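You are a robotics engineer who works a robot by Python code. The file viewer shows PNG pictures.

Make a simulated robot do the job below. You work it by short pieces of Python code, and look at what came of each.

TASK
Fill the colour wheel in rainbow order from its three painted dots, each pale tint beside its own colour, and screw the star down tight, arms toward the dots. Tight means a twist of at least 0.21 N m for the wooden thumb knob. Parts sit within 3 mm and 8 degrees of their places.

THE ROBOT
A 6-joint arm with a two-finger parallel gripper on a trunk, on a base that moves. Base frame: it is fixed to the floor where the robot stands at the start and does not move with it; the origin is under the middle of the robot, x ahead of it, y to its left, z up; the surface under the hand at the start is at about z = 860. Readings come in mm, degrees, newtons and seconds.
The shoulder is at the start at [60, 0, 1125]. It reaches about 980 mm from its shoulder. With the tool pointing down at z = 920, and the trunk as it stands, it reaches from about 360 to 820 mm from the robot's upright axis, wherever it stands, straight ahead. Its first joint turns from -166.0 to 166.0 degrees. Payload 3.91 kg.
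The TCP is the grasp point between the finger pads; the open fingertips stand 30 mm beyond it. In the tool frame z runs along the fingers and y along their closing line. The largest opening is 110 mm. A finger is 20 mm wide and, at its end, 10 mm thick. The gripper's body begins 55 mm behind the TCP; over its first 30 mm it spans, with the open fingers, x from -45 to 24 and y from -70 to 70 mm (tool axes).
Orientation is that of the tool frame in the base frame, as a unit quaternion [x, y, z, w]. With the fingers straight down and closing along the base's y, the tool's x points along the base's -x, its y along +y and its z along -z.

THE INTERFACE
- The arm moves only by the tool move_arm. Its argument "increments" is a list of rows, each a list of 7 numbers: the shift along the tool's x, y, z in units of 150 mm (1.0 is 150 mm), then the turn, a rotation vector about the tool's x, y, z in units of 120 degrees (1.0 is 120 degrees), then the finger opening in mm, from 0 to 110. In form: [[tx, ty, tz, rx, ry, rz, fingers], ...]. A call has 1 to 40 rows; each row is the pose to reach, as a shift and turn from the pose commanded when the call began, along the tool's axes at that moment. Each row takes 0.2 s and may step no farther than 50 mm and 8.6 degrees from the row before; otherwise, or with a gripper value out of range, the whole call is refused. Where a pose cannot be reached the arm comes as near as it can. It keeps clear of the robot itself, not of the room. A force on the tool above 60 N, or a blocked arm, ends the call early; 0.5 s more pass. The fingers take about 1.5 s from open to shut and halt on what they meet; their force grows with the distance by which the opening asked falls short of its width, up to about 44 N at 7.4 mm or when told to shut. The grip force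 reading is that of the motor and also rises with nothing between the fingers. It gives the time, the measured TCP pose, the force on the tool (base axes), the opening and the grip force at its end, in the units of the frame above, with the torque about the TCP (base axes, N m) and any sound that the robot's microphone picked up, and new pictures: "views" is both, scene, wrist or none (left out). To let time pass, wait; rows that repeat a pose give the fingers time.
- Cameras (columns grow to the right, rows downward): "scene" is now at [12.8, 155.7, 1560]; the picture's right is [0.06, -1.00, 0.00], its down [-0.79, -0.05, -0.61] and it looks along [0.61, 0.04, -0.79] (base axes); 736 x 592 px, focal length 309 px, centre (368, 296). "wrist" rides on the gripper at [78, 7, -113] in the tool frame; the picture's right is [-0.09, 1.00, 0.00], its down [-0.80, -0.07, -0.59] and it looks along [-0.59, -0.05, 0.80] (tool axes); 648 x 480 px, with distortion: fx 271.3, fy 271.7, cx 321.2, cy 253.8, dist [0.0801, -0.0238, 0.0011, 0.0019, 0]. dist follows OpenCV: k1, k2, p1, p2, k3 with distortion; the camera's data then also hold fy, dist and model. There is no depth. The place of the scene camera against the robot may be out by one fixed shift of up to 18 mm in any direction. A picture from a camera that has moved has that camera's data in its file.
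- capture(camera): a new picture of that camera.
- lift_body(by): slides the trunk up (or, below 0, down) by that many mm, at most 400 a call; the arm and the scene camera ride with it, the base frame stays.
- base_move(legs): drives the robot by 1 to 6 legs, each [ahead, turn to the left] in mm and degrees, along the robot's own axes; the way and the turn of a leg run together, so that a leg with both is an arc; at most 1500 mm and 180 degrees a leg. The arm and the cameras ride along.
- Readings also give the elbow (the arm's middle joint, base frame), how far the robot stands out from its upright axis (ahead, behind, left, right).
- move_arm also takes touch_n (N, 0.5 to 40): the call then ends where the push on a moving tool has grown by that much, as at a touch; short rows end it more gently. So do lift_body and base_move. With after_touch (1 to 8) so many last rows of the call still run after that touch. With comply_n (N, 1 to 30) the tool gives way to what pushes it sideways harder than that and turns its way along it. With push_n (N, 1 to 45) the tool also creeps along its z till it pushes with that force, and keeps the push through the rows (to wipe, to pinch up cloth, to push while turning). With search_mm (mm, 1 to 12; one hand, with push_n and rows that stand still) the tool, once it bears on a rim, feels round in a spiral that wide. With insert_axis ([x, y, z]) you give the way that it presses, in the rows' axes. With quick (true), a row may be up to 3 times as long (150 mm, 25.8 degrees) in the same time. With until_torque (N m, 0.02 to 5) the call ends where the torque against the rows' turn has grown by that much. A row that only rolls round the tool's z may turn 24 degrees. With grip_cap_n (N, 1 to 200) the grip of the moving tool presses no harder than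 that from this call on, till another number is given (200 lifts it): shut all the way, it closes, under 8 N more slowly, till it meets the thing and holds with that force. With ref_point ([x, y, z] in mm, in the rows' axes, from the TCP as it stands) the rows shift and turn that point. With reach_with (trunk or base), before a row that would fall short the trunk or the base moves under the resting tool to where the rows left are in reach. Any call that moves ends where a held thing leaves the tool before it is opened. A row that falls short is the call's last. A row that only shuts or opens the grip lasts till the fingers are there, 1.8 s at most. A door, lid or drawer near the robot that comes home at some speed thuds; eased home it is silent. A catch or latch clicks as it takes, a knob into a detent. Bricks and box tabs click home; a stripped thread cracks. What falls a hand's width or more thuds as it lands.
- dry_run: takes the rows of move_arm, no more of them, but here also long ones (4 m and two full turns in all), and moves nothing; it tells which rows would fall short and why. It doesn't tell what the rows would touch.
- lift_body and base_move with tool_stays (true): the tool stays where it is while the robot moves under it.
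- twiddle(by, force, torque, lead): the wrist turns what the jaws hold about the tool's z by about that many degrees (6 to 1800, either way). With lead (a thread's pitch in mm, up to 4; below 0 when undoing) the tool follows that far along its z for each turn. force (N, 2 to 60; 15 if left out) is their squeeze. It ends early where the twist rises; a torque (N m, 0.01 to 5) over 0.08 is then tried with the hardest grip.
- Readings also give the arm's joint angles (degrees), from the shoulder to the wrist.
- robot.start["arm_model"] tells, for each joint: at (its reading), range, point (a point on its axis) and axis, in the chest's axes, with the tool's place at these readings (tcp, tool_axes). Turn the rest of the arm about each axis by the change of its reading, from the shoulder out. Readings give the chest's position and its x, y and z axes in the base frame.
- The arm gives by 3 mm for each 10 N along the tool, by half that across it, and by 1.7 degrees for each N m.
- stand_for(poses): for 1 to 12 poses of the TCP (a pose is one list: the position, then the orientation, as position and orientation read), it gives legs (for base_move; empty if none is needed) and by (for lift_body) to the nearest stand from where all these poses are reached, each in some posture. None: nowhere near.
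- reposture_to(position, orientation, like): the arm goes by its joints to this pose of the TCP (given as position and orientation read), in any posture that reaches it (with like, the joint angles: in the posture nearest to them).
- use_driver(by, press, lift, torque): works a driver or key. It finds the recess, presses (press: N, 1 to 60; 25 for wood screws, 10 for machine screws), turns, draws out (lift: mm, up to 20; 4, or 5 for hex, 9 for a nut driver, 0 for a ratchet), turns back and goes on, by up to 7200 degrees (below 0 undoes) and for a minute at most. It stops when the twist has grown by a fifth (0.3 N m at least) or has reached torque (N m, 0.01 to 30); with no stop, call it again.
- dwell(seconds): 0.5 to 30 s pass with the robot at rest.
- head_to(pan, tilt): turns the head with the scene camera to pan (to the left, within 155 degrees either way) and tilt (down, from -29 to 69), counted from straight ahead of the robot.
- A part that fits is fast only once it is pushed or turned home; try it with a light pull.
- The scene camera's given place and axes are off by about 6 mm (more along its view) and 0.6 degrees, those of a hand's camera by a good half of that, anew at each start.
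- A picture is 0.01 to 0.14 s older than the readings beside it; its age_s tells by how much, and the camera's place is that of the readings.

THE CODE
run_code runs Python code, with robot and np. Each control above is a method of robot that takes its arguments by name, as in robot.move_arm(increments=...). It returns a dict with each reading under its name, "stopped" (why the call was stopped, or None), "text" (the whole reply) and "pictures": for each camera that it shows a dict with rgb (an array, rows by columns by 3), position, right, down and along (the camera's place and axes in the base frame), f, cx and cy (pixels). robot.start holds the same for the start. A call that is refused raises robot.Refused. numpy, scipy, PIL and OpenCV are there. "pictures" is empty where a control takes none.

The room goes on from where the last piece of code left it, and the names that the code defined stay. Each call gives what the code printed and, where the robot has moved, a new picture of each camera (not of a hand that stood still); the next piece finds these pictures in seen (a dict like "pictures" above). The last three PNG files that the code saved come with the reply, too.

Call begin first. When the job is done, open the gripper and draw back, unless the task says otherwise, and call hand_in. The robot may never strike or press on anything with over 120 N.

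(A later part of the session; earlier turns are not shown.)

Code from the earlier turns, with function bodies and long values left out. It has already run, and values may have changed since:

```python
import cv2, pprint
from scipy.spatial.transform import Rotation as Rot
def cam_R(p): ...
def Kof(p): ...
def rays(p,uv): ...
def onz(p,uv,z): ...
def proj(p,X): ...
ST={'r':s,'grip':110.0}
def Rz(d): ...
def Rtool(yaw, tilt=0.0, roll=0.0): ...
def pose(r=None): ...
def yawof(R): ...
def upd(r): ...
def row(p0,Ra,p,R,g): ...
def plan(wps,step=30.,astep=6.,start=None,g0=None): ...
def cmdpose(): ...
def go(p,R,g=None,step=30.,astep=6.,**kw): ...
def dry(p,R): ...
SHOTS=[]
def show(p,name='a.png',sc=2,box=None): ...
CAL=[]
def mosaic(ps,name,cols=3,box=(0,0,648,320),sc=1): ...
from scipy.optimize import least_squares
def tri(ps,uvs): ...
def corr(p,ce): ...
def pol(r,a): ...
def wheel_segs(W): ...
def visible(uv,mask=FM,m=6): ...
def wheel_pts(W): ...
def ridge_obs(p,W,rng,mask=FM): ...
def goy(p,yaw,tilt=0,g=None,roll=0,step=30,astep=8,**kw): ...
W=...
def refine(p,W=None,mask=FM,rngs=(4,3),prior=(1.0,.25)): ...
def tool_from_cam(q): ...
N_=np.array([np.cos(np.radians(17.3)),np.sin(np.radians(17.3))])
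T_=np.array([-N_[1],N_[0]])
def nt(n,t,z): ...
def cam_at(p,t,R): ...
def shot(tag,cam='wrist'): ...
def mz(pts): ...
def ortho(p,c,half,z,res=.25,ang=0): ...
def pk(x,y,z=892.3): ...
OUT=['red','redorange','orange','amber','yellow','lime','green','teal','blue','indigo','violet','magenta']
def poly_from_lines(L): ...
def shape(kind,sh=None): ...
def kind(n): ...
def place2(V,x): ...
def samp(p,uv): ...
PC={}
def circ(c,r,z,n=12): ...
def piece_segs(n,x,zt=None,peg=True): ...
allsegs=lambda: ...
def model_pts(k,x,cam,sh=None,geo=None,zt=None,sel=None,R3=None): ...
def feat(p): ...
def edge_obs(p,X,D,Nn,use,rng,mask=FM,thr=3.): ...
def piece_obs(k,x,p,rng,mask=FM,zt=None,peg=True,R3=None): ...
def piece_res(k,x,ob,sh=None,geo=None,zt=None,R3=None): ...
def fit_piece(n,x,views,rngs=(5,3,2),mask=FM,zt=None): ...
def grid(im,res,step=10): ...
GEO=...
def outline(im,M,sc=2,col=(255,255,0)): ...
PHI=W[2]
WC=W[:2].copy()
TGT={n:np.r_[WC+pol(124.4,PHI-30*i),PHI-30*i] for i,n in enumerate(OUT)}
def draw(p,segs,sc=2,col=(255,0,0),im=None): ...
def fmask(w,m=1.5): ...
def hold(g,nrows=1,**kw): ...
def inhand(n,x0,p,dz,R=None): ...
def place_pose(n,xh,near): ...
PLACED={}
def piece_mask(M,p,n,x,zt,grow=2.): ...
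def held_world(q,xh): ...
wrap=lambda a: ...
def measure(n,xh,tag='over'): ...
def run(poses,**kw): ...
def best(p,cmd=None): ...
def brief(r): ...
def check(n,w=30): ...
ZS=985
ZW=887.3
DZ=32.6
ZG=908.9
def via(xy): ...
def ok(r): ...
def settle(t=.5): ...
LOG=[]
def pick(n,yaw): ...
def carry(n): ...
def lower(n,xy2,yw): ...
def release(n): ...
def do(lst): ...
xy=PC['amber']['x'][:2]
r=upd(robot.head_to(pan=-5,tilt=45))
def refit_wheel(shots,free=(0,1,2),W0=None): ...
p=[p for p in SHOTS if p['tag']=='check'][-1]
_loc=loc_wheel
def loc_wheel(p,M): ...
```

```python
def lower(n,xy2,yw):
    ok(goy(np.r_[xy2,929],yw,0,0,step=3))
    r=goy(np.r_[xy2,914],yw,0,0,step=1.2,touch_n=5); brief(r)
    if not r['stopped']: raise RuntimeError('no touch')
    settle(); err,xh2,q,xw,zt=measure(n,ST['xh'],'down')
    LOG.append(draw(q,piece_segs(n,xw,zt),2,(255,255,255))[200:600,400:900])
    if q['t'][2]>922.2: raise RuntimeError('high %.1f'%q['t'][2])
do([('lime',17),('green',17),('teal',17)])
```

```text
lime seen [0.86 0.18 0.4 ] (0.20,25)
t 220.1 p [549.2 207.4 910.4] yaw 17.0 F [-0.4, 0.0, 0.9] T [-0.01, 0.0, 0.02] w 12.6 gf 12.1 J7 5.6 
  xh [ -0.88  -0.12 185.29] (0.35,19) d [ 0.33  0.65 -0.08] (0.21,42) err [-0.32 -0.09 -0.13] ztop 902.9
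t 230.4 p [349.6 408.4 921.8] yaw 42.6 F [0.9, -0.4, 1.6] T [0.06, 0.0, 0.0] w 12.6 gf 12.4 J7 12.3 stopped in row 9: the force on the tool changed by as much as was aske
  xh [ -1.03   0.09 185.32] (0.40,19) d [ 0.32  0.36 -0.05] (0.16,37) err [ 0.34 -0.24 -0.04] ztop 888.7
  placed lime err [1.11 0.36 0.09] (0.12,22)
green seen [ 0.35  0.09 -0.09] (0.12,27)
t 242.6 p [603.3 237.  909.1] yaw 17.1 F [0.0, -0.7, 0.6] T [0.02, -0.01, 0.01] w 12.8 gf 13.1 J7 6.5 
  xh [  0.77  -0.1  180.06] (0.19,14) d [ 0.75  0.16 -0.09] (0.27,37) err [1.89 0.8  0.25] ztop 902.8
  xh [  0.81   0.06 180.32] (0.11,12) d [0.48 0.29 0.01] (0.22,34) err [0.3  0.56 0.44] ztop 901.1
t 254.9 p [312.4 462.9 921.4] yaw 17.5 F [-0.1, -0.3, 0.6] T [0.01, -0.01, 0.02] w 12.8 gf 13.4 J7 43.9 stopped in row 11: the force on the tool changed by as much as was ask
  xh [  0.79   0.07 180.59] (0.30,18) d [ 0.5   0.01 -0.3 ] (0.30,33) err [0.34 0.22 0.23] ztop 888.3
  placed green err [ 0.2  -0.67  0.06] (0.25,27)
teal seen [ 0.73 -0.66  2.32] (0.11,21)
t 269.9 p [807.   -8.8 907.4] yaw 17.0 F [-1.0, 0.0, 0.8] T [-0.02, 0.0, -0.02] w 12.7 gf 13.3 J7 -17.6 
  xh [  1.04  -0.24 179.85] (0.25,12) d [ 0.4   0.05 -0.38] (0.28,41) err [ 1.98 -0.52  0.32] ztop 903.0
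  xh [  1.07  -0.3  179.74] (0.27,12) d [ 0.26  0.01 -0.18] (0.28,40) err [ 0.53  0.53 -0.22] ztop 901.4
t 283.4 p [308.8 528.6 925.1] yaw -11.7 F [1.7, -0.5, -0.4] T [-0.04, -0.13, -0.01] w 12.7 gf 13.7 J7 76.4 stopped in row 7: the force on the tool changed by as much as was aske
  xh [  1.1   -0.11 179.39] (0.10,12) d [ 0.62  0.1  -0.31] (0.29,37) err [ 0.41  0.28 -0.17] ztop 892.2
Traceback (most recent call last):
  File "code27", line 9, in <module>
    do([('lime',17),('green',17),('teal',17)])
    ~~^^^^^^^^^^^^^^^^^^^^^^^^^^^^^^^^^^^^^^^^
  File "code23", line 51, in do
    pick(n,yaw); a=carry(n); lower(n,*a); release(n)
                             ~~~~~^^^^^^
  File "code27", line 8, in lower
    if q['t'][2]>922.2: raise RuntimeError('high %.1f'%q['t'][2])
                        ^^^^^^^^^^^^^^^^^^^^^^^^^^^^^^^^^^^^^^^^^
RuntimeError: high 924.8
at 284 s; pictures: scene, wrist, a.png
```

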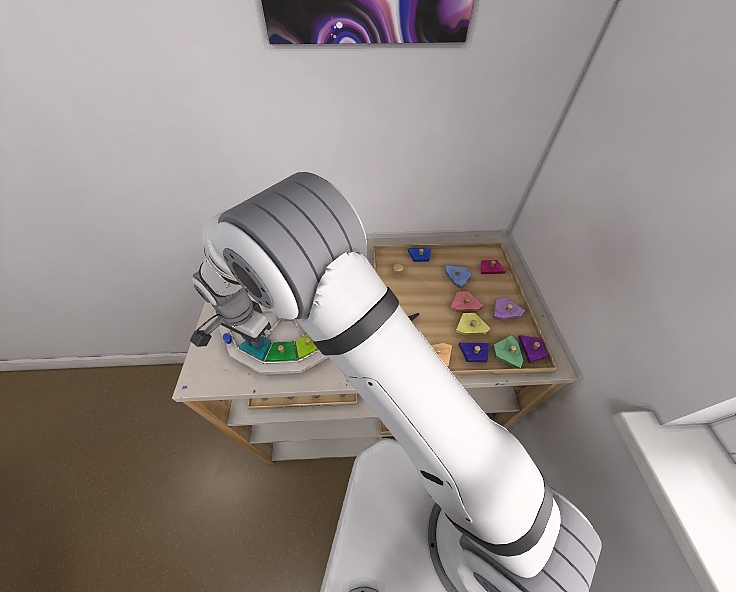

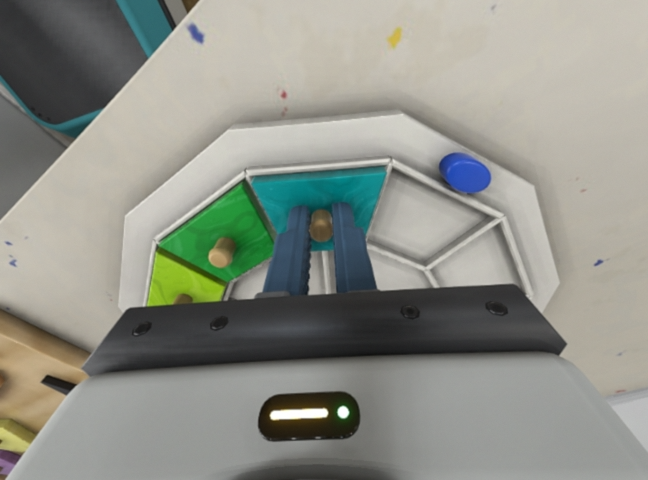

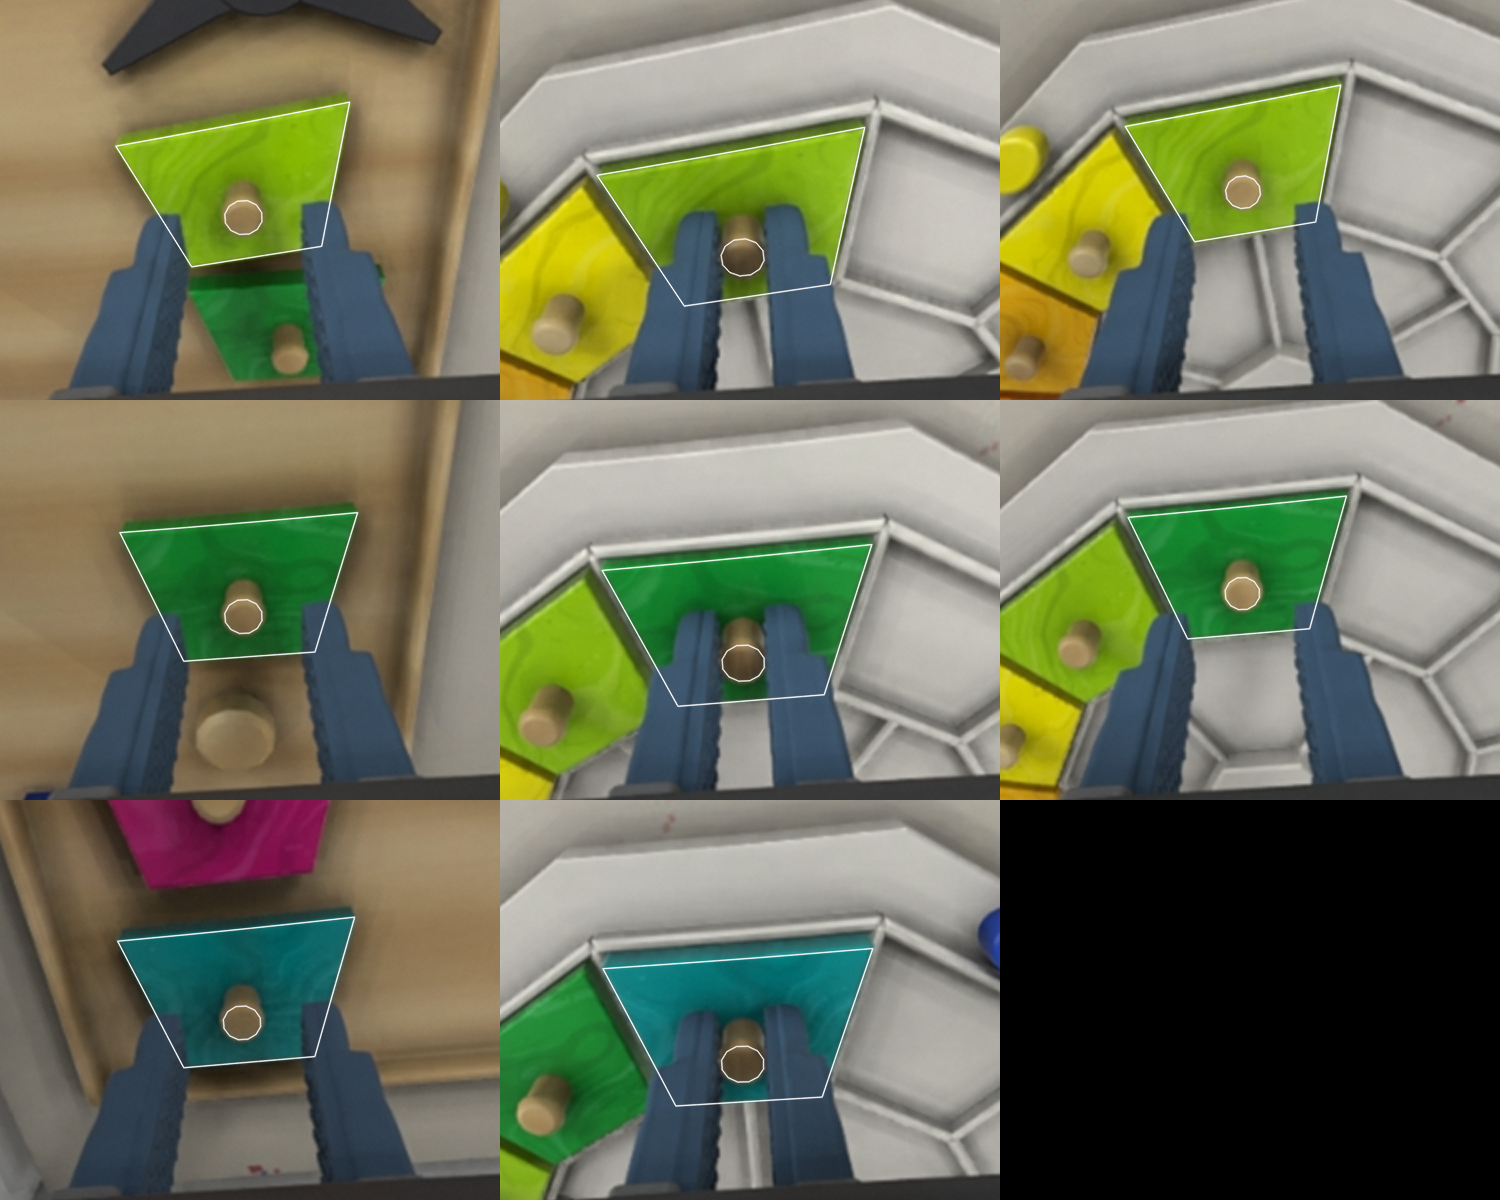

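```python
r=settle(2); brief(r)
n='teal'; err,xh2,q,xw,zt=measure(n,ST['xh'],'down')
im=draw(q,wheel_segs(W),8); draw(q,piece_segs(n,xw,zt),8,(255,255,255),im)
a=im[1100:2250,1700:3400]; b=cv2.resize(q['rgb'],None,fx=8,fy=8,interpolation=cv2.INTER_CUBIC)[1100:2250,1700:3400]
show(np.vstack([a,b]),'a.png',.8)
```

```text
t 285.9 p [308.6 528.6 925.3] yaw -11.7 F [2.1, -1.4, -0.3] T [-0.02, -0.11, -0.04] w 12.7 gf 13.7 J7 76.6 
  xh [  1.1   -0.12 179.43] (0.08,12) d [ 0.62  0.11 -0.29] (0.20,37) err [ 0.4   0.26 -0.12] ztop 892.2
at 286 s; pictures: scene, wrist, a.png
```

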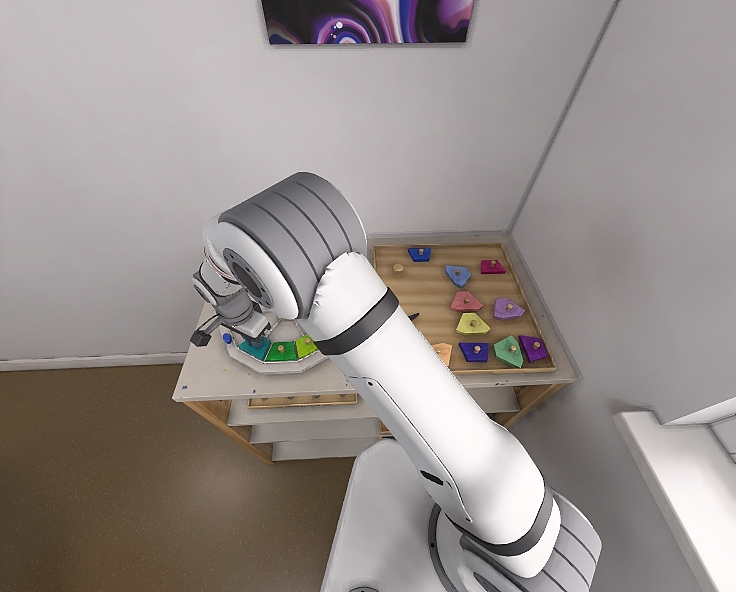

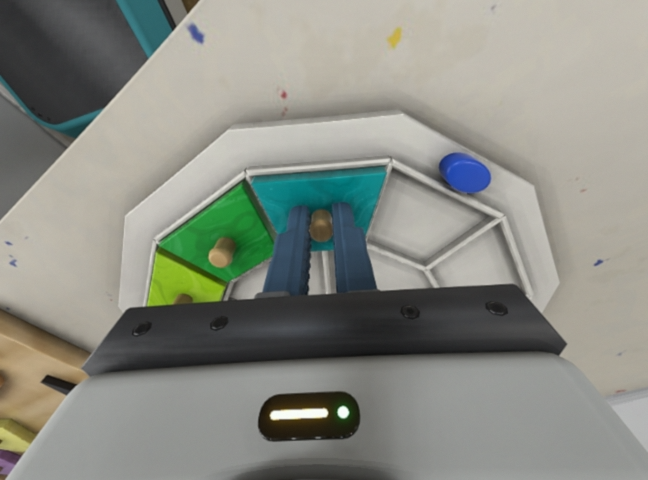

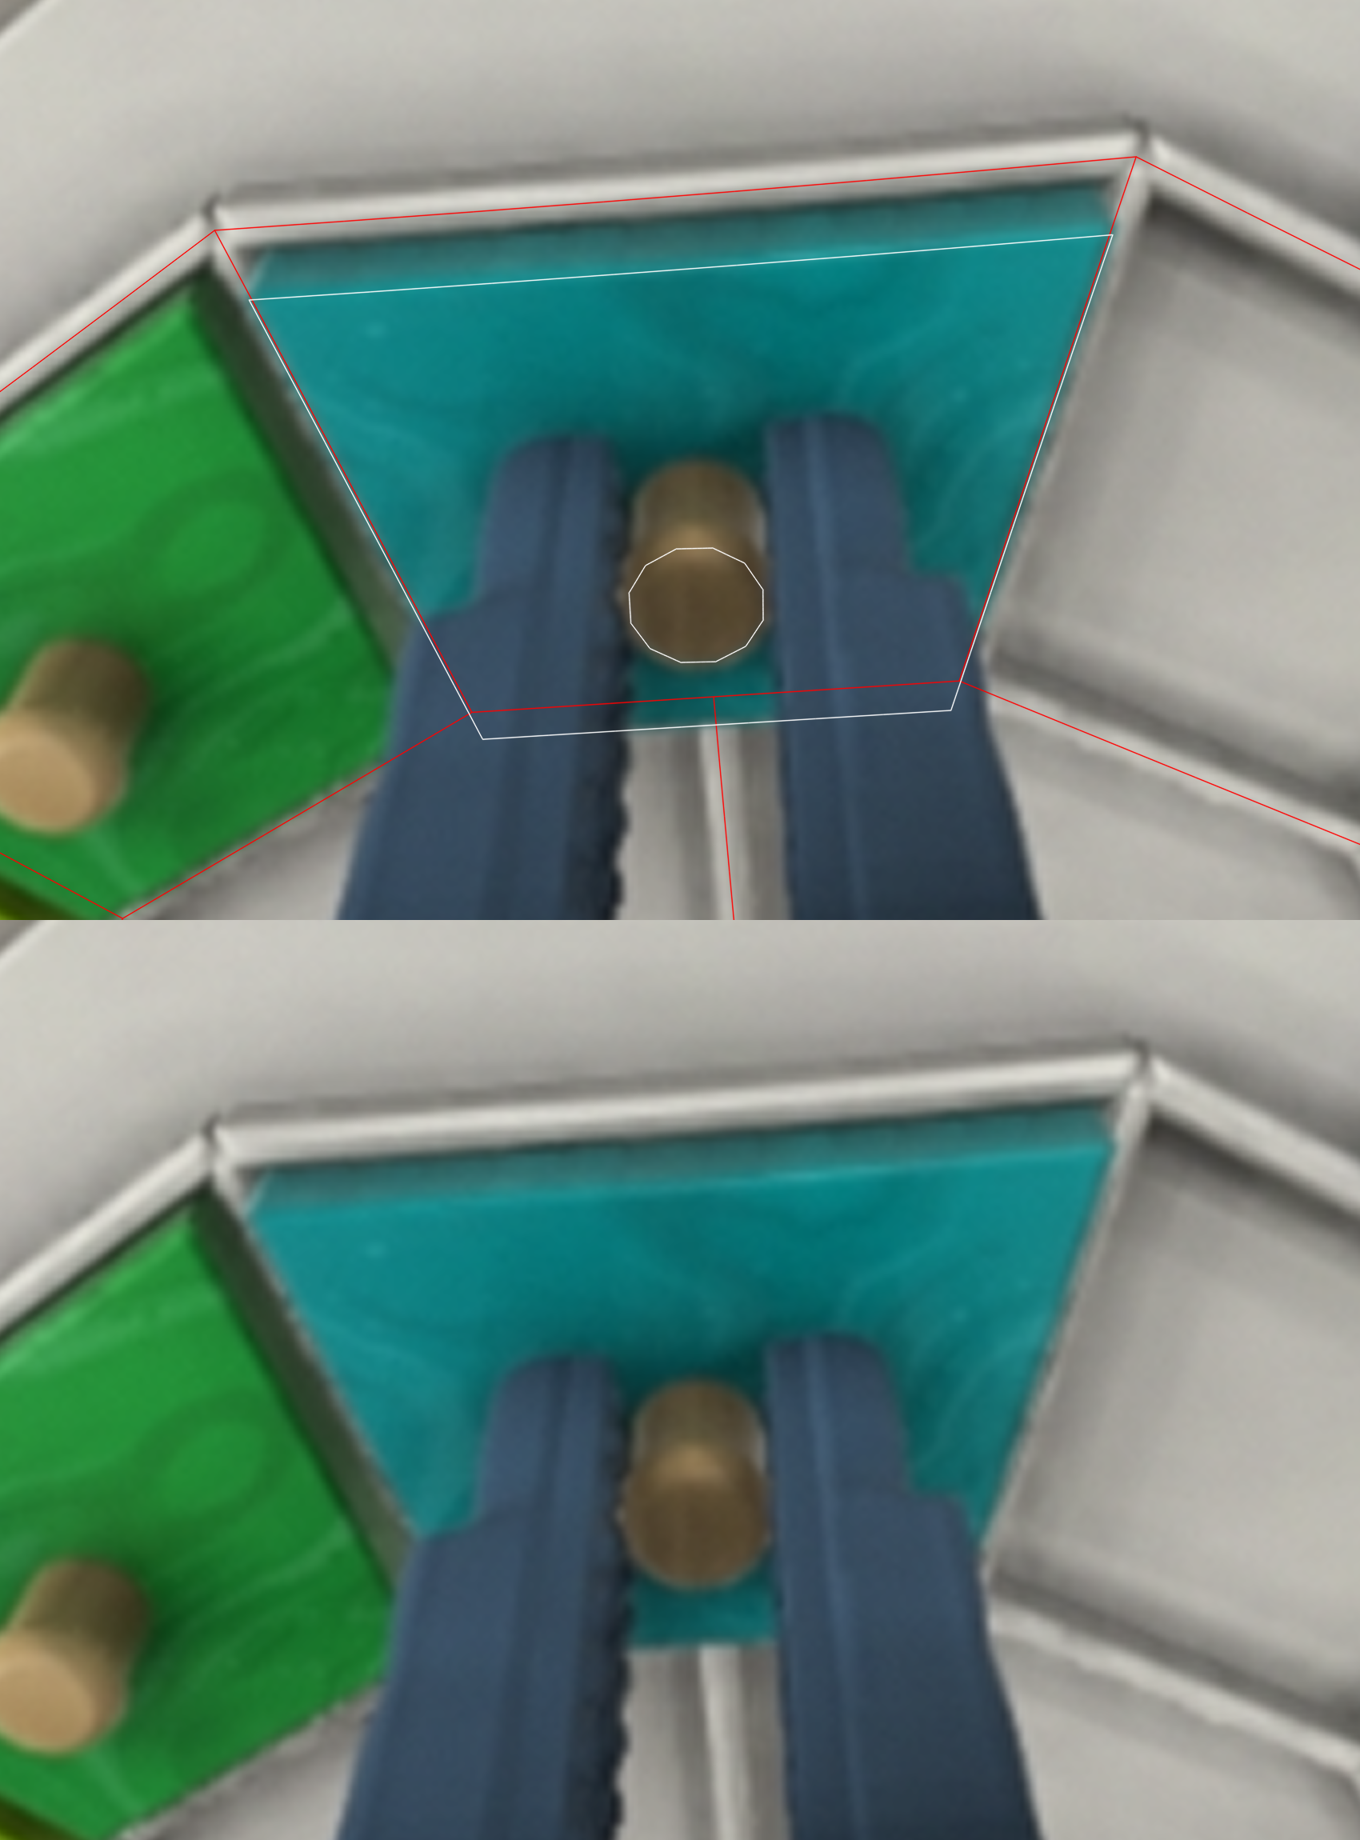

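```python
TGT.update({k:np.r_[WC+pol(124.0,PHI-30*i),PHI-30*i] for i,k in enumerate(OUT)})
def lower(n,xy2,yw,first=True):
    if first: ok(goy(np.r_[xy2,929],yw,0,0,step=3))
    for tr in range(4):
        r=goy(np.r_[xy2,914],yw,0,0,step=1.2,touch_n=5); brief(r)
        if not r['stopped']: raise RuntimeError('no touch')
        r=settle(1.); err,xh2,q,xw,zt=measure(n,ST['xh'],'down')
        if q['t'][2]<=922.2: break
        F=np.array(r['contact_force'][:2]); print('  high; F',r['contact_force'],r['ft_torque'])
        d=F/np.linalg.norm(F)*.9 if np.linalg.norm(F)>1.2 else -err[:2]
        xy2=cmdpose()[0][:2]+d; ok(goy(np.r_[xy2,927],yw,0,0,step=2))
    LOG.append(draw(q,piece_segs(n,xw,zt),2,(255,255,255))[200:600,400:900])
    if q['t'][2]>922.2: raise RuntimeError('high %.1f'%q['t'][2])
LOG.clear()
xy2=cmdpose()[0][:2]+[.9,-.5]; yw=ST['yaw']
ok(goy(np.r_[xy2,927],yw,0,0,step=2))
lower(n,xy2,yw,False); release(n); mosaic(LOG,'a.png',3,(0,0,500,400))
```

```text
t 288.7 p [309.6 526.6 920.1] yaw -11.7 F [-0.2, -0.1, 1.6] T [0.03, -0.03, -0.02] w 12.7 gf 13.2 J7 76.2 stopped in row 9: the force on the tool changed by as much as was aske
  xh [  0.96  -0.08 179.54] (0.31,19) d [ 0.32  0.36 -0.16] (0.29,34) err [ 0.39 -0.05 -0.01] ztop 887.4
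  placed teal err [-0.04  0.45  0.02] (0.15,28)
at 292 s; pictures: scene, wrist, a.png
```

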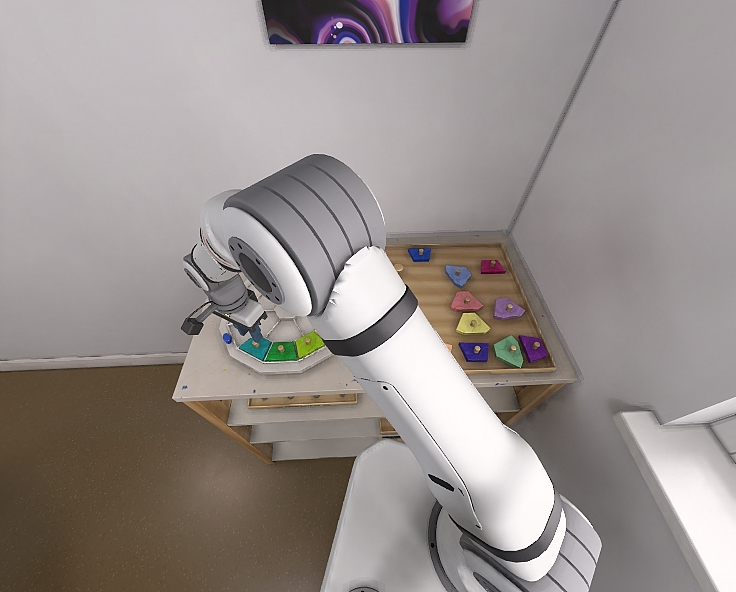

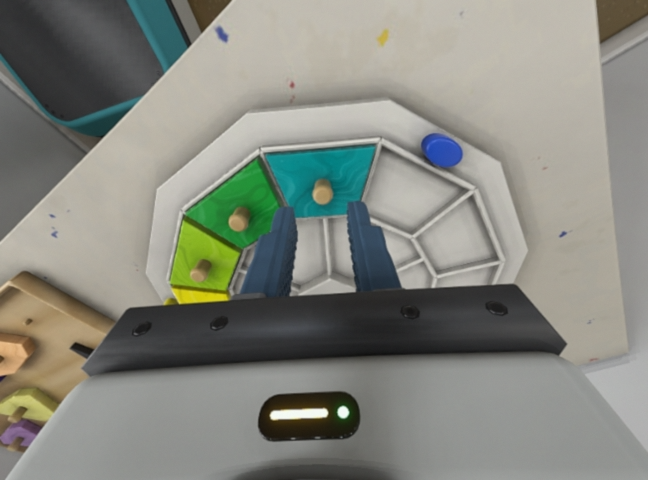

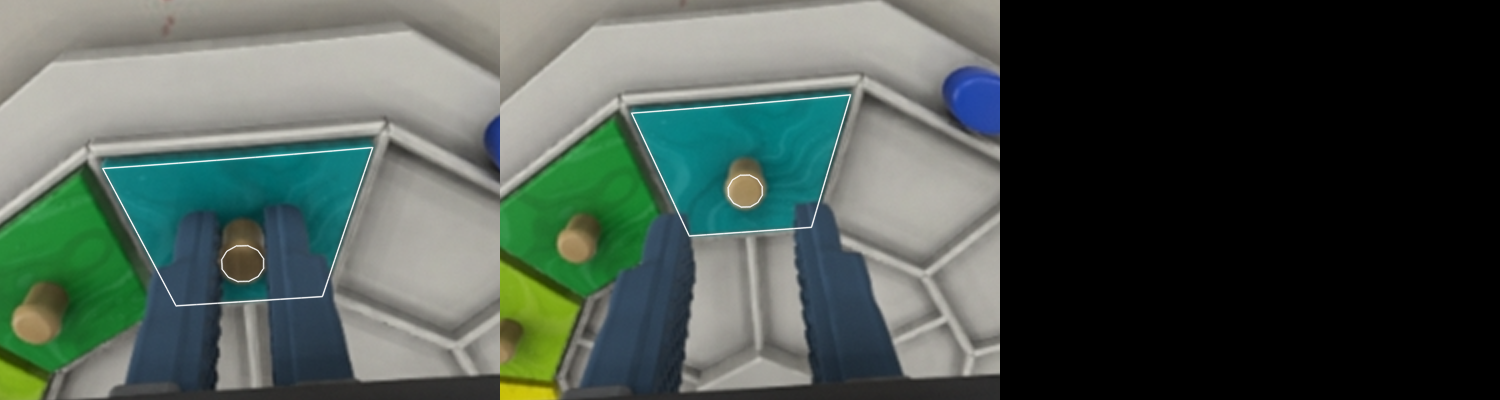

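```python
GEO['th']=9.5
do([('blue',17),('indigo',17)])
```

```text
blue seen [ 0.83 -0.42 -0.26] (0.16,25)
t 303.1 p [743.  190.8 909.8] yaw 16.9 F [0.3, 1.4, 1.6] T [0.02, 0.01, -0.02] w 12.6 gf 13.7 J7 -1.1 
  xh [-0.88  0.14 -0.64] (0.20,17) d [0.08 0.15 0.04] (0.45,48) err [-0.03 -0.3  -0.16] ztop 902.8
t 315.3 p [337.6 585.2 925.9] yaw 138.4 F [-0.1, 1.1, -0.3] T [0.03, 0.04, 0.02] w 12.6 gf 13.6 J7 -73.8 stopped in row 6: the force on the tool changed by as much as was aske
  xh [-0.94  0.08 -0.24] (0.33,18) d [0.05 0.05 0.05] (0.49,48) err [ 0.14 -0.06  0.28] ztop 893.2
  high; F [-1.1, 2.1, 1.0] [0.07, 0.05, 0.05]
t 318.2 p [337.9 584.3 923.6] yaw 138.3 F [-2.9, 1.7, 1.2] T [0.05, 0.06, 0.01] w 12.6 gf 13.3 J7 -73.7 stopped in row 6: the force on the tool changed by as much as was aske
  xh [-1.43 -0.03 -0.22] (0.51,17) d [0.01 0.12 0.21] (0.44,46) err [0.14 0.13 0.35] ztop 891.4
  high; F [-0.5, 1.5, 0.3] [0.03, 0.0, 0.0]
t 322.2 p [339.3 586.  920.5] yaw 138.3 F [0.4, -0.5, 1.7] T [0.0, 0.02, 0.02] w 12.6 gf 13.1 J7 -73.6 stopped in row 9: the force on the tool changed by as much as was aske
  xh [-0.43  0.02 -0.16] (0.30,18) d [0.05 0.11 0.02] (0.36,45) err [0.08 1.6  0.38] ztop 888.0
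  placed blue err [0.07 2.07 0.04] (0.33,26)
indigo seen [ 0.43 -0.52  0.07] (0.19,25)
t 337.2 p [440.1   6.  908.8] yaw 16.9 F [0.6, -0.1, -0.3] T [-0.01, 0.0, -0.02] w 12.4 gf 13.3 J7 -16.0 
  xh [-0.85  0.11 -3.26] (0.25,17) d [-0.3   0.39 -0.06] (0.43,45) err [-0.69 -0.24  0.31] ztop 904.2
t 349.6 p [393.6 620.2 925.2] yaw 111.0 F [0.0, 0.2, -0.4] T [0.03, 0.03, 0.0] w 12.4 gf 13.3 J7 -49.2 stopped in row 7: the force on the tool changed by as much as was aske
  xh [-1.06 -0.03 -3.23] (0.46,16) d [-0.22  0.43  0.2 ] (0.42,44) err [ 0.24 -0.14 -0.1 ] ztop 892.9
  high; F [0.7, 2.8, 0.7] [0.07, -0.04, -0.03]
t 352.9 p [392.2 621.3 923.9] yaw 111.2 F [-0.6, 2.3, 2.2] T [0.06, 0.03, 0.01] w 12.5 gf 13.9 J7 -49.2 stopped in row 6: the force on the tool changed by as much as was aske
  xh [-2.5  -0.1  -3.41] (0.24,13) d [-0.04  0.51 -0.01] (0.36,38) err [ 0.64 -0.31 -0.2 ] ztop 891.6
  high; F [-1.4, 2.9, 0.8] [0.05, 0.01, 0.01]
t 357.4 p [393.4 620.7 921.4] yaw 111.1 F [0.3, -0.4, 1.5] T [-0.03, -0.04, 0.01] w 12.4 gf 13.3 J7 -49.1 stopped in row 10: the force on the tool changed by as much as was ask
  xh [-0.68  0.05 -3.09] (0.39,17) d [-0.29  0.12  0.13] (0.60,43) err [-0.05  1.11  0.12] ztop 888.7
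  placed indigo err [-0.8   2.3   0.09] (0.39,25)
at 361 s; pictures: scene, wrist, a.png
```

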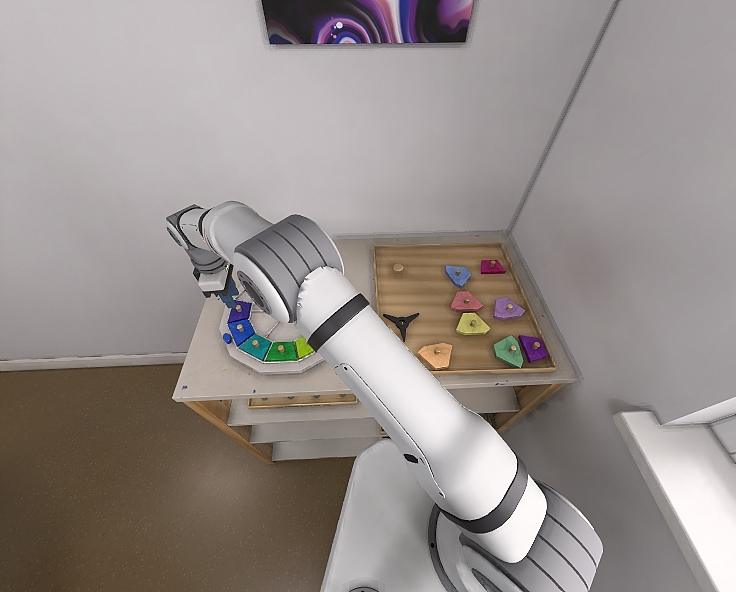

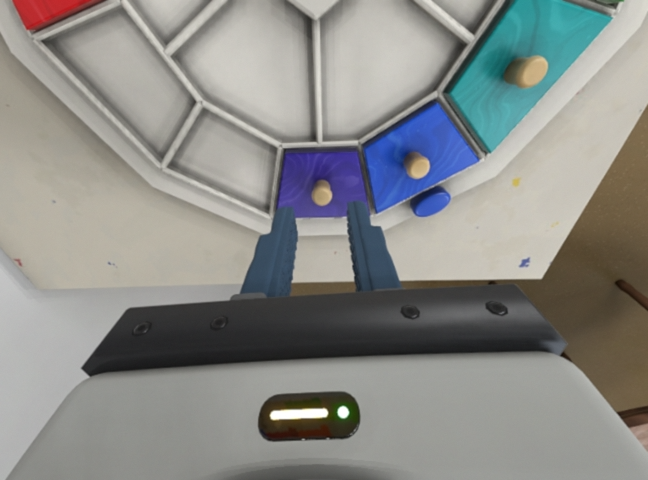

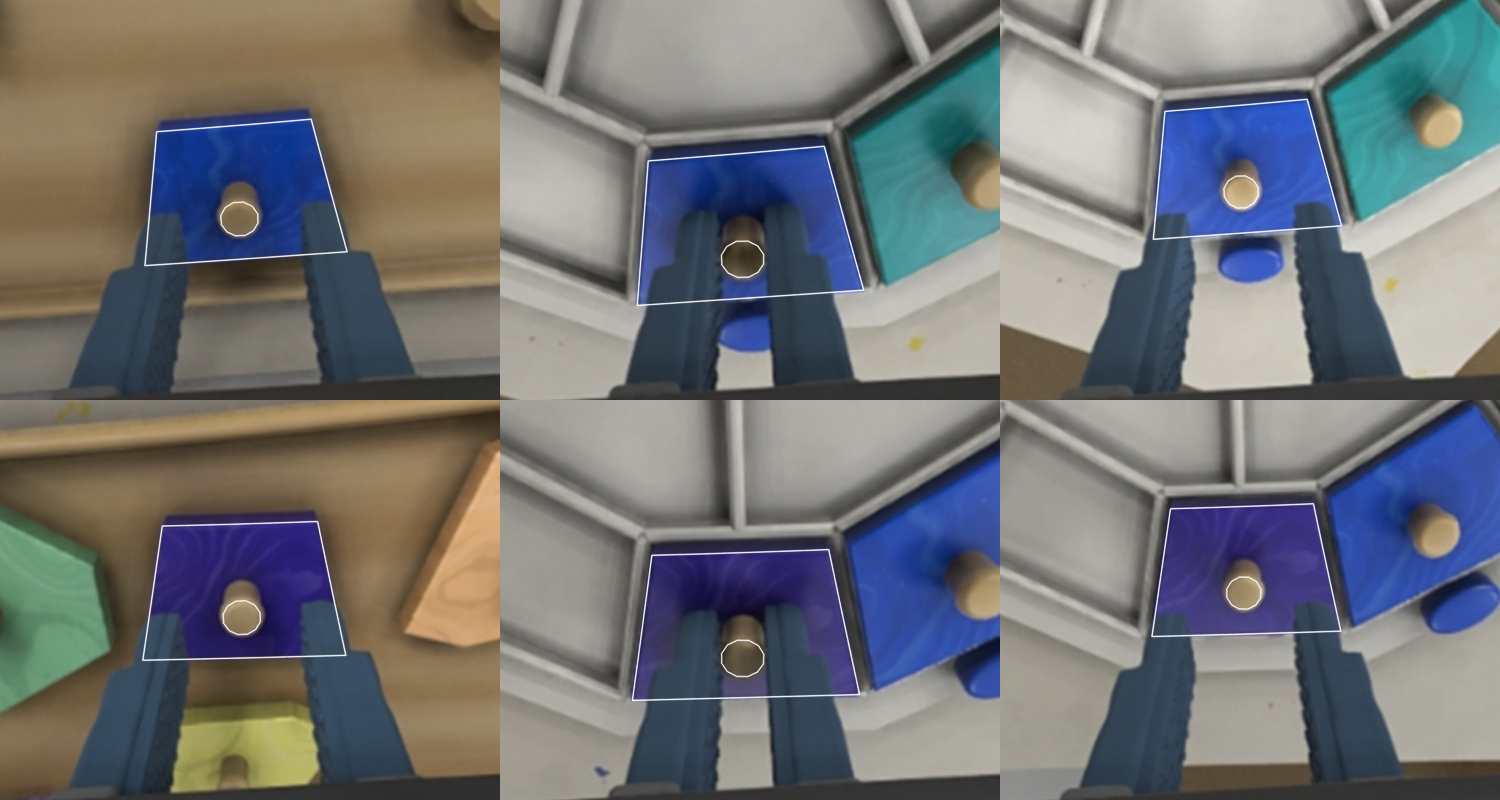

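```python
TGT.update({k:np.r_[WC+pol(124.6,PHI-30*i),PHI-30*i] for i,k in enumerate(OUT)})
BIAS=1.0
def measure(n,xh,tag='over'):
    p=shot(tag)
    xh2,e,m,q=inhand(n,xh,p,DZ)
    xw,zt=held_world(p,xh2); M=piece_mask(fmask(13),p,n,xw,zt)
    for k,v in PLACED.items(): piece_mask(M,p,k,v,ZW)
    try: q,d,e2,m2=loc_wheel(p,M)
    except Exception as ex: q,d,e2,m2=p,np.zeros(6),0,0
    xw,zt=held_world(q,xh2)
    err=np.r_[xw[:2]-TGT[n][:2]-pol(BIAS,ST['yaw']),wrap(xw[2]-TGT[n][2])]
    print('  xh',xh2,'(%.2f,%d)'%(e,m),'d',d[:3],'(%.2f,%d)'%(e2,m2),'err',err,'ztop %.1f'%zt)
    return err,xh2,q,xw,zt
sc=seen['scene']
def onwall(p,uv,t=-349):
    d=rays(p,uv)[0]; o=p['position']; k=(t-o[:2]@T_)/(d[:2]@T_); X=o+k*d; return np.array([X[:2]@N_,X[:2]@T_,X[2]])
for uv in [(650,408),(617,412),(663,422),(580,378)]: print(uv,onwall(sc,uv),onwall(sc,uv,-300))
r=ok(goy(np.r_[cmdpose()[0][:2],ZS],ST['yaw'],0,34))
r=ok(goy([380,462,ZS],-35,0,34)); print(r['position'],r['stands out'],r['robot x, y, heading'])
xy=PC['violet']['x'][:2]
ok(goy(via(xy),-70,0,34,step=35)); r=ok(goy(np.r_[xy+70*T_,ZS],-70,0,34,step=25)); settle(); brief(r)
p=shot('wall'); segs=[(nt(a,-349,z),nt(a+50,-349,z)) for a in range(340,600,50) for z in (860,)]
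show(draw(p,segs+piece_segs('violet',PC['violet']['x']),2),'a.png',1)
```

```text
(650, 408) [ 222.   -349.   1001.52] [ 206.61 -300.   1055.06]
(617, 412) [ 239.37 -349.    923.38] [ 222.31 -300.    984.41]
(663, 422) [ 195.43 -349.   1010.26] [ 182.59 -300.   1062.96]
(580, 378) [ 335.53 -349.    867.28] [ 309.26 -300.    933.68]
[379.7, 461.8, 984.0] [437.0, 260.0, 536.0, 263.0] [3.9, 5.4, -0.2]
t 370.9 p [467.3 -67.3 984.9] yaw -69.9 F [0.2, 0.3, -0.7] T [0.01, 0.0, -0.03] w 33.3 gf 0.1 J7 60.2
at 371 s; pictures: scene, wrist, a.png
```

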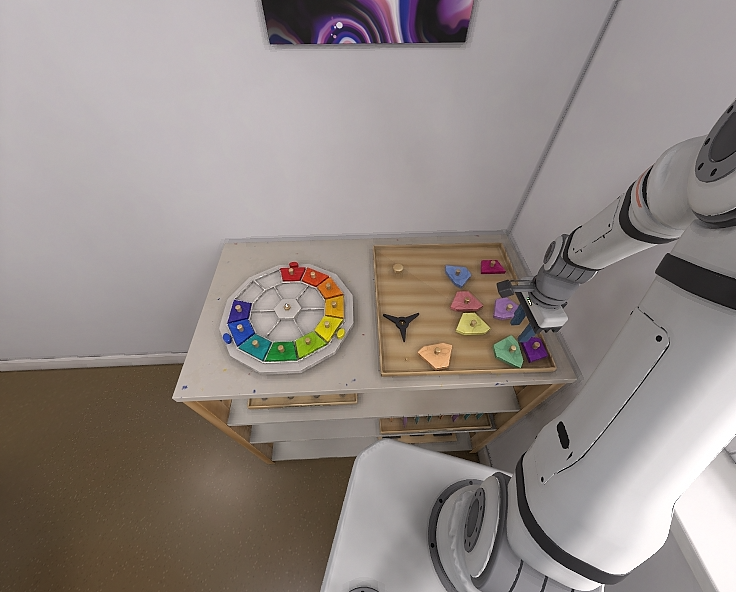

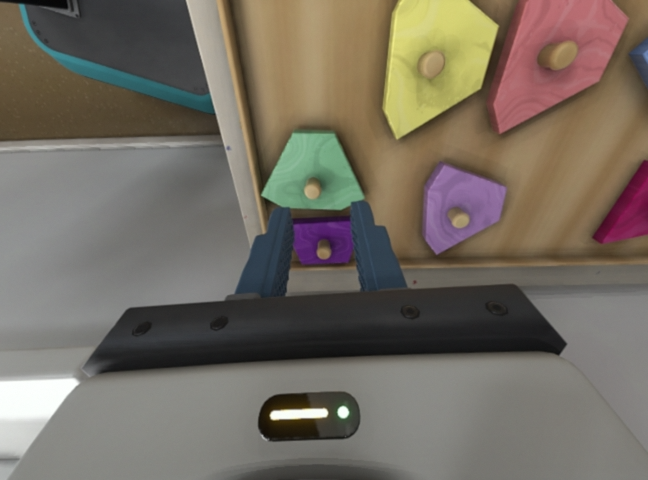

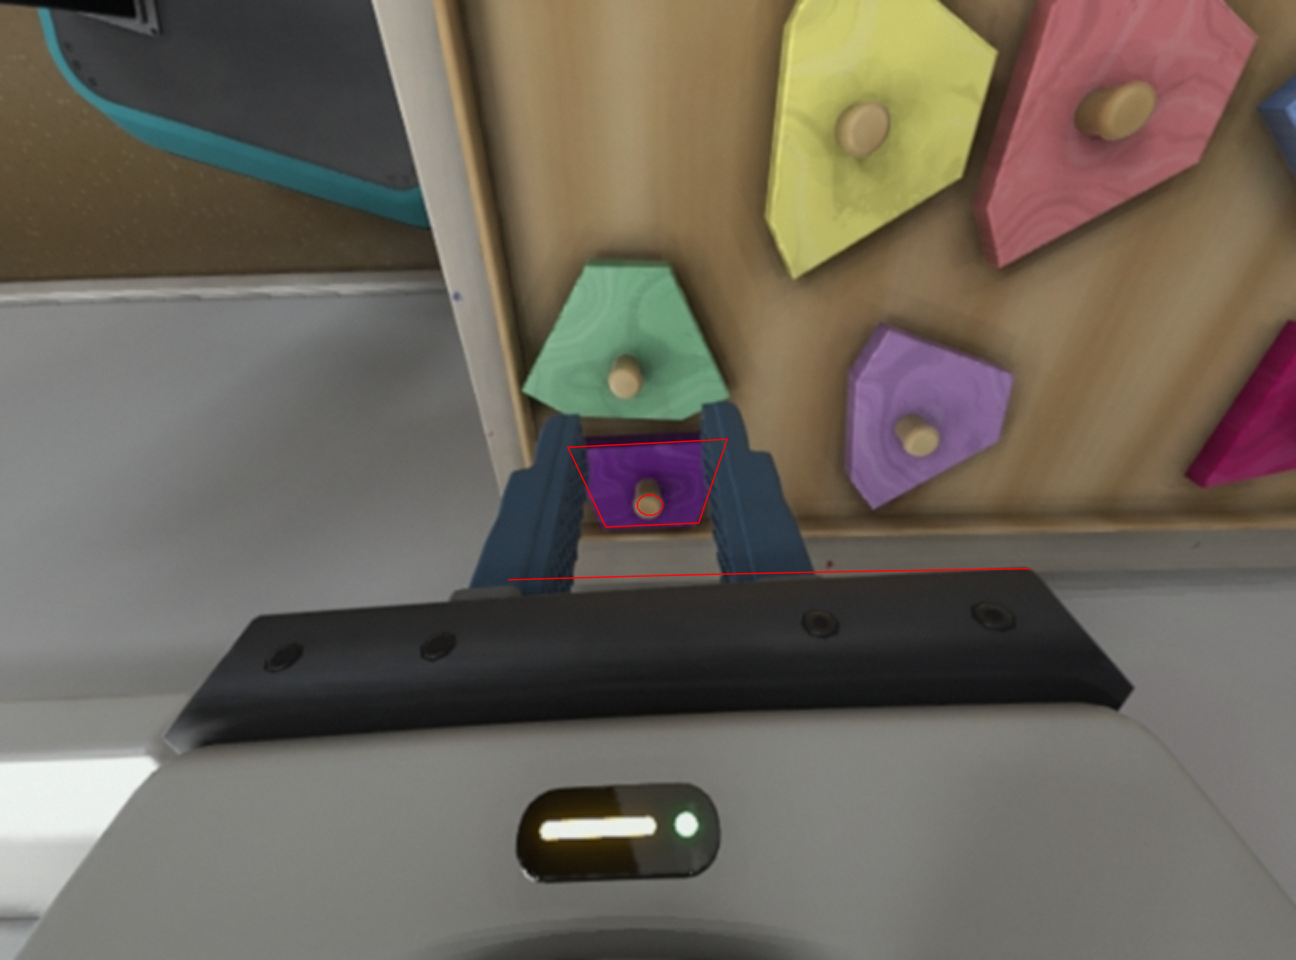

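```python
n='violet'; LOG.clear()
r=ok(goy(np.r_[xy,ZS],-71,0,34,step=5,touch_n=5)); brief(r)
def pick_here(n,yaw):
    x=PC[n]['x']; xy=x[:2]
    ok(goy(np.r_[xy,935],yaw,0,34,step=12)); settle()
    p=shot('hover'); x1,e,m=fit_piece(n,x.copy(),[p],mask=fmask(34)); print(n,'seen',x1-x,'(%.2f,%d)'%(e,m))
    LOG.append(draw(p,piece_segs(n,x1),2,(255,255,255))[200:600,400:900])
    if np.abs(x1-x)[:2].max()>3 or abs(x1[2]-x[2])>4: raise RuntimeError('piece not where expected')
    x=PC[n]['x']=.35*x+.65*x1; xy=x[:2]
    ok(goy(np.r_[xy,ZG],yaw,0,34,step=5,touch_n=6))
    r=hold(0,2,grip_cap_n=15); brief(r)
    if not 11<r['grip_width']<14.5: raise RuntimeError('grip width')
    ok(goy(np.r_[xy,ZG+15],yaw,0,0,step=4)); ok(goy(np.r_[xy,ZS],yaw,0,0,step=20))
    ST['xh']=np.array([0,0,x[2]-yaw]); ST['from']=xy
try:
    pick_here(n,-71); a=carry(n); lower(n,*a); release(n)
    n='magenta'; pick(n,0); a=carry(n); lower(n,*a); release(n)
finally: mosaic(LOG,'a.png',3,(0,0,500,400))
```

```text
t 374.8 p [ 490.2 -133.9  985. ] yaw -70.8 F [-0.5, -0.1, 0.1] T [0.01, -0.03, -0.03] w 33.3 gf 0.1 J7 53.3 
violet seen [-0.7  -1.29 -0.08] (0.19,27)
t 380.7 p [ 487.5 -134.6  908.5] yaw -70.7 F [0.0, 0.3, -0.4] T [0.0, 0.0, 0.01] w 12.6 gf 12.8 J7 53.7 
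  xh [  0.06  -0.03 179.61] (0.42,18) d [-0.26 -0.09 -0.12] (0.82,23) err [0.08 1.34 0.17] ztop 903.0
  xh [  0.09  -0.07 179.64] (0.44,18) d [-0.09  0.04 -0.16] (1.03,25) err [0.25 0.42 0.16] ztop 900.8
t 395.9 p [457.3 623.  920.4] yaw -101.6 F [0.3, -0.1, 0.1] T [0.03, -0.01, 0.01] w 12.6 gf 12.7 J7 159.0 stopped in row 12: the force on the tool changed by as much as was ask
  xh [  0.32   0.02 179.61] (0.29,14) d [-0.19 -0.13 -0.11] (0.89,20) err [ 0.45 -0.56  0.07] ztop 887.6
  placed violet err [-0.47 -1.27 -0.3 ] (0.22,24)
magenta seen [-0.35 -0.88  0.22] (0.16,27)
t 411.6 p [748.  -26.2 908.6] yaw 0.1 F [0.4, 0.6, 1.0] T [-0.01, 0.03, 0.01] w 12.7 gf 13.7 J7 -2.0 
  xh [ -0.89   0.21 197.2 ] (0.32,19) d [-0.9  -0.2  -0.04] (0.30,24) err [1.17 1.22 0.24] ztop 903.8
  xh [ -0.91   0.23 197.25] (0.32,19) d [-0.76  0.06 -0.12] (0.53,24) err [ 0.47 -0.03  0.21] ztop 902.0
t 428.3 p [515.2 593.7 920.3] yaw -149.4 F [-0.6, -0.4, 0.6] T [-0.02, 0.04, -0.06] w 12.7 gf 13.1 J7 -158.0 stopped in row 12: the force on the tool changed by as much as was ask
  xh [ -0.65   0.17 197.29] (0.20,18) d [-0.2  -0.06 -0.05] (0.22,15) err [0.99 0.04 0.  ] ztop 887.5
  placed magenta err [-1.21 -0.02 -0.01] (0.18,24)
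at 432 s; pictures: scene, wrist, a.png
```

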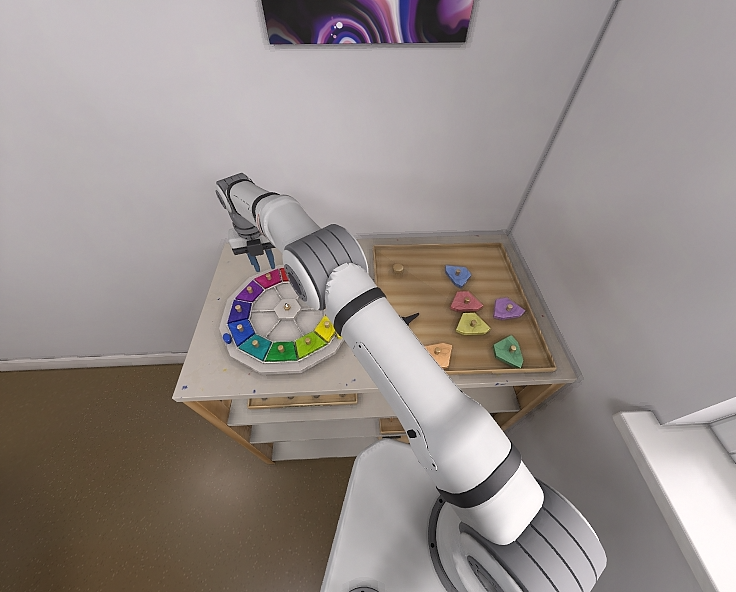

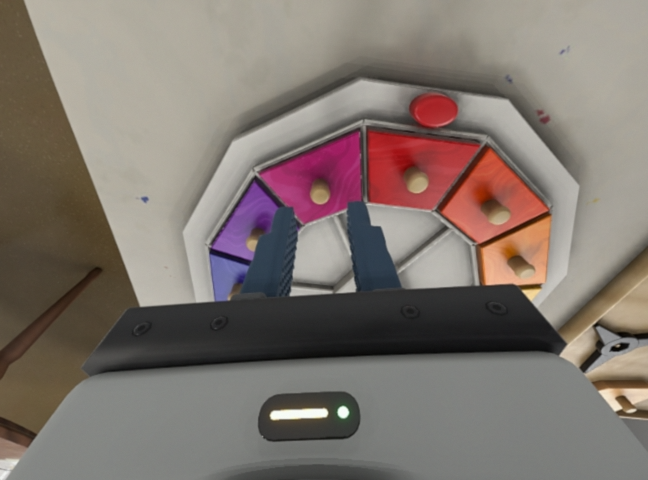

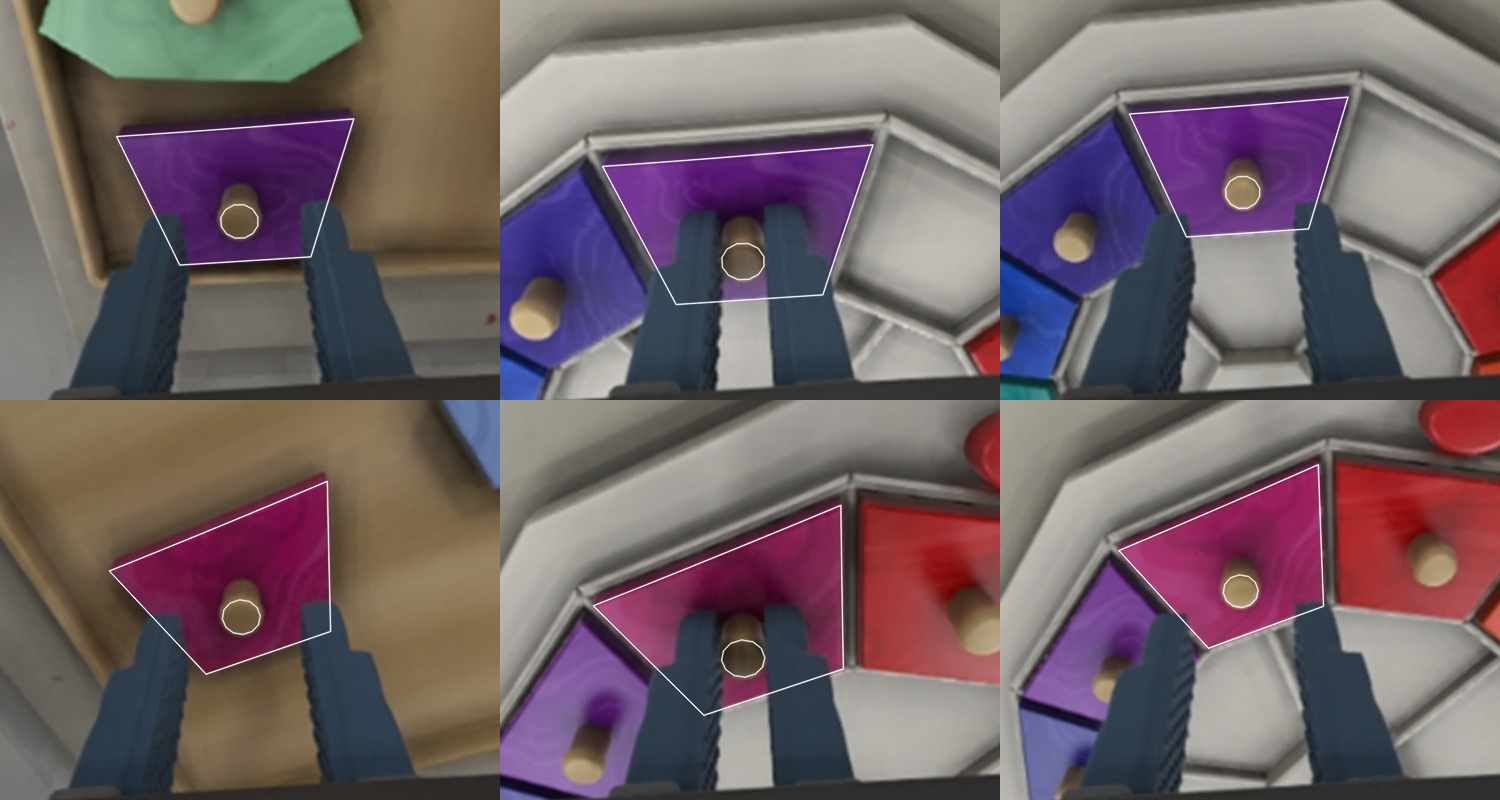

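```python
CB=[refine(p)[0] for p in CAL]
def hub_pts(v):
    X=[];D=[];Nn=[]
    for i in range(6):
        a=v[2]+60*i
        for t in (-.6,-.3,0,.3,.6):
            X.append(np.r_[v[:2]+pol(v[3],a)+pol(t*v[3]*.577,a+90),v[4]]); D.append(np.r_[pol(1,a+90),0]); Nn.append(np.r_[pol(1,a),0])
    return np.array(X),np.array(D),np.array(Nn)
v=np.array([WC[0],WC[1],PHI,31.3,887.])
for rng in (3,2):
    X,D,Nn=hub_pts(v); OB=[edge_obs(q,X,D,Nn,((q['position']-X)*Nn).sum(1)<0,rng,thr=2) for q in CB]
    o=least_squares(lambda v:np.concatenate([((proj(q,hub_pts(v)[0][i])-u)*nn).sum(1) for q,(i,u,nn) in zip(CB,OB) if len(i)]),v,loss='soft_l1',f_scale=.5); v=o.x; print(v,np.median(np.abs(o.fun)),len(o.fun))
do([('pink',10)])
```

```text
[431.74 501.38  18.    31.77 889.04] 0.11407623719627785 396
[431.73 501.38  18.02  31.77 889.04] 0.10190660511839686 396
pink seen [ 0.7  -0.82  0.36] (0.11,25)
t 445.2 p [584.1  40.2 909.4] yaw 10.0 F [-0.1, 0.7, 0.1] T [-0.03, -0.01, -0.03] w 12.9 gf 12.8 J7 -5.7 
  xh [  0.31   0.07 186.89] (0.23,19) d [-0.18 -0.3  -0.09] (0.81,29) err [ 0.73 -0.09 -0.08] ztop 903.2
t 458.6 p [500.5 523.5 926. ] yaw -169.0 F [-0.6, -0.6, -0.7] T [-0.03, 0.01, 0.02] w 12.9 gf 12.3 J7 -141.0 stopped in row 8: the force on the tool changed by as much as was aske
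  xh [  0.41   0.62 189.07] (0.36,17) d [-0.24 -0.19 -0.2 ] (0.84,31) err [ 0.44 -0.66  2.19] ztop 892.7
  high; F [-0.6, 0.0, 0.0] [-0.02, 0.0, 0.0]
t 462.2 p [498.9 524.8 919.5] yaw -169.0 F [-0.8, -0.2, 1.5] T [-0.05, 0.01, 0.03] w 12.9 gf 12.1 J7 -141.0 stopped in row 8: the force on the tool changed by as much as was aske
  xh [  0.36   0.54 188.62] (0.26,14) d [-0.25 -0.18  0.02] (0.84,23) err [-0.21  0.23  1.73] ztop 887.0
  placed pink err [-0.61  0.24  0.95] (0.10,21)
at 466 s; pictures: scene, wrist, a.png
```

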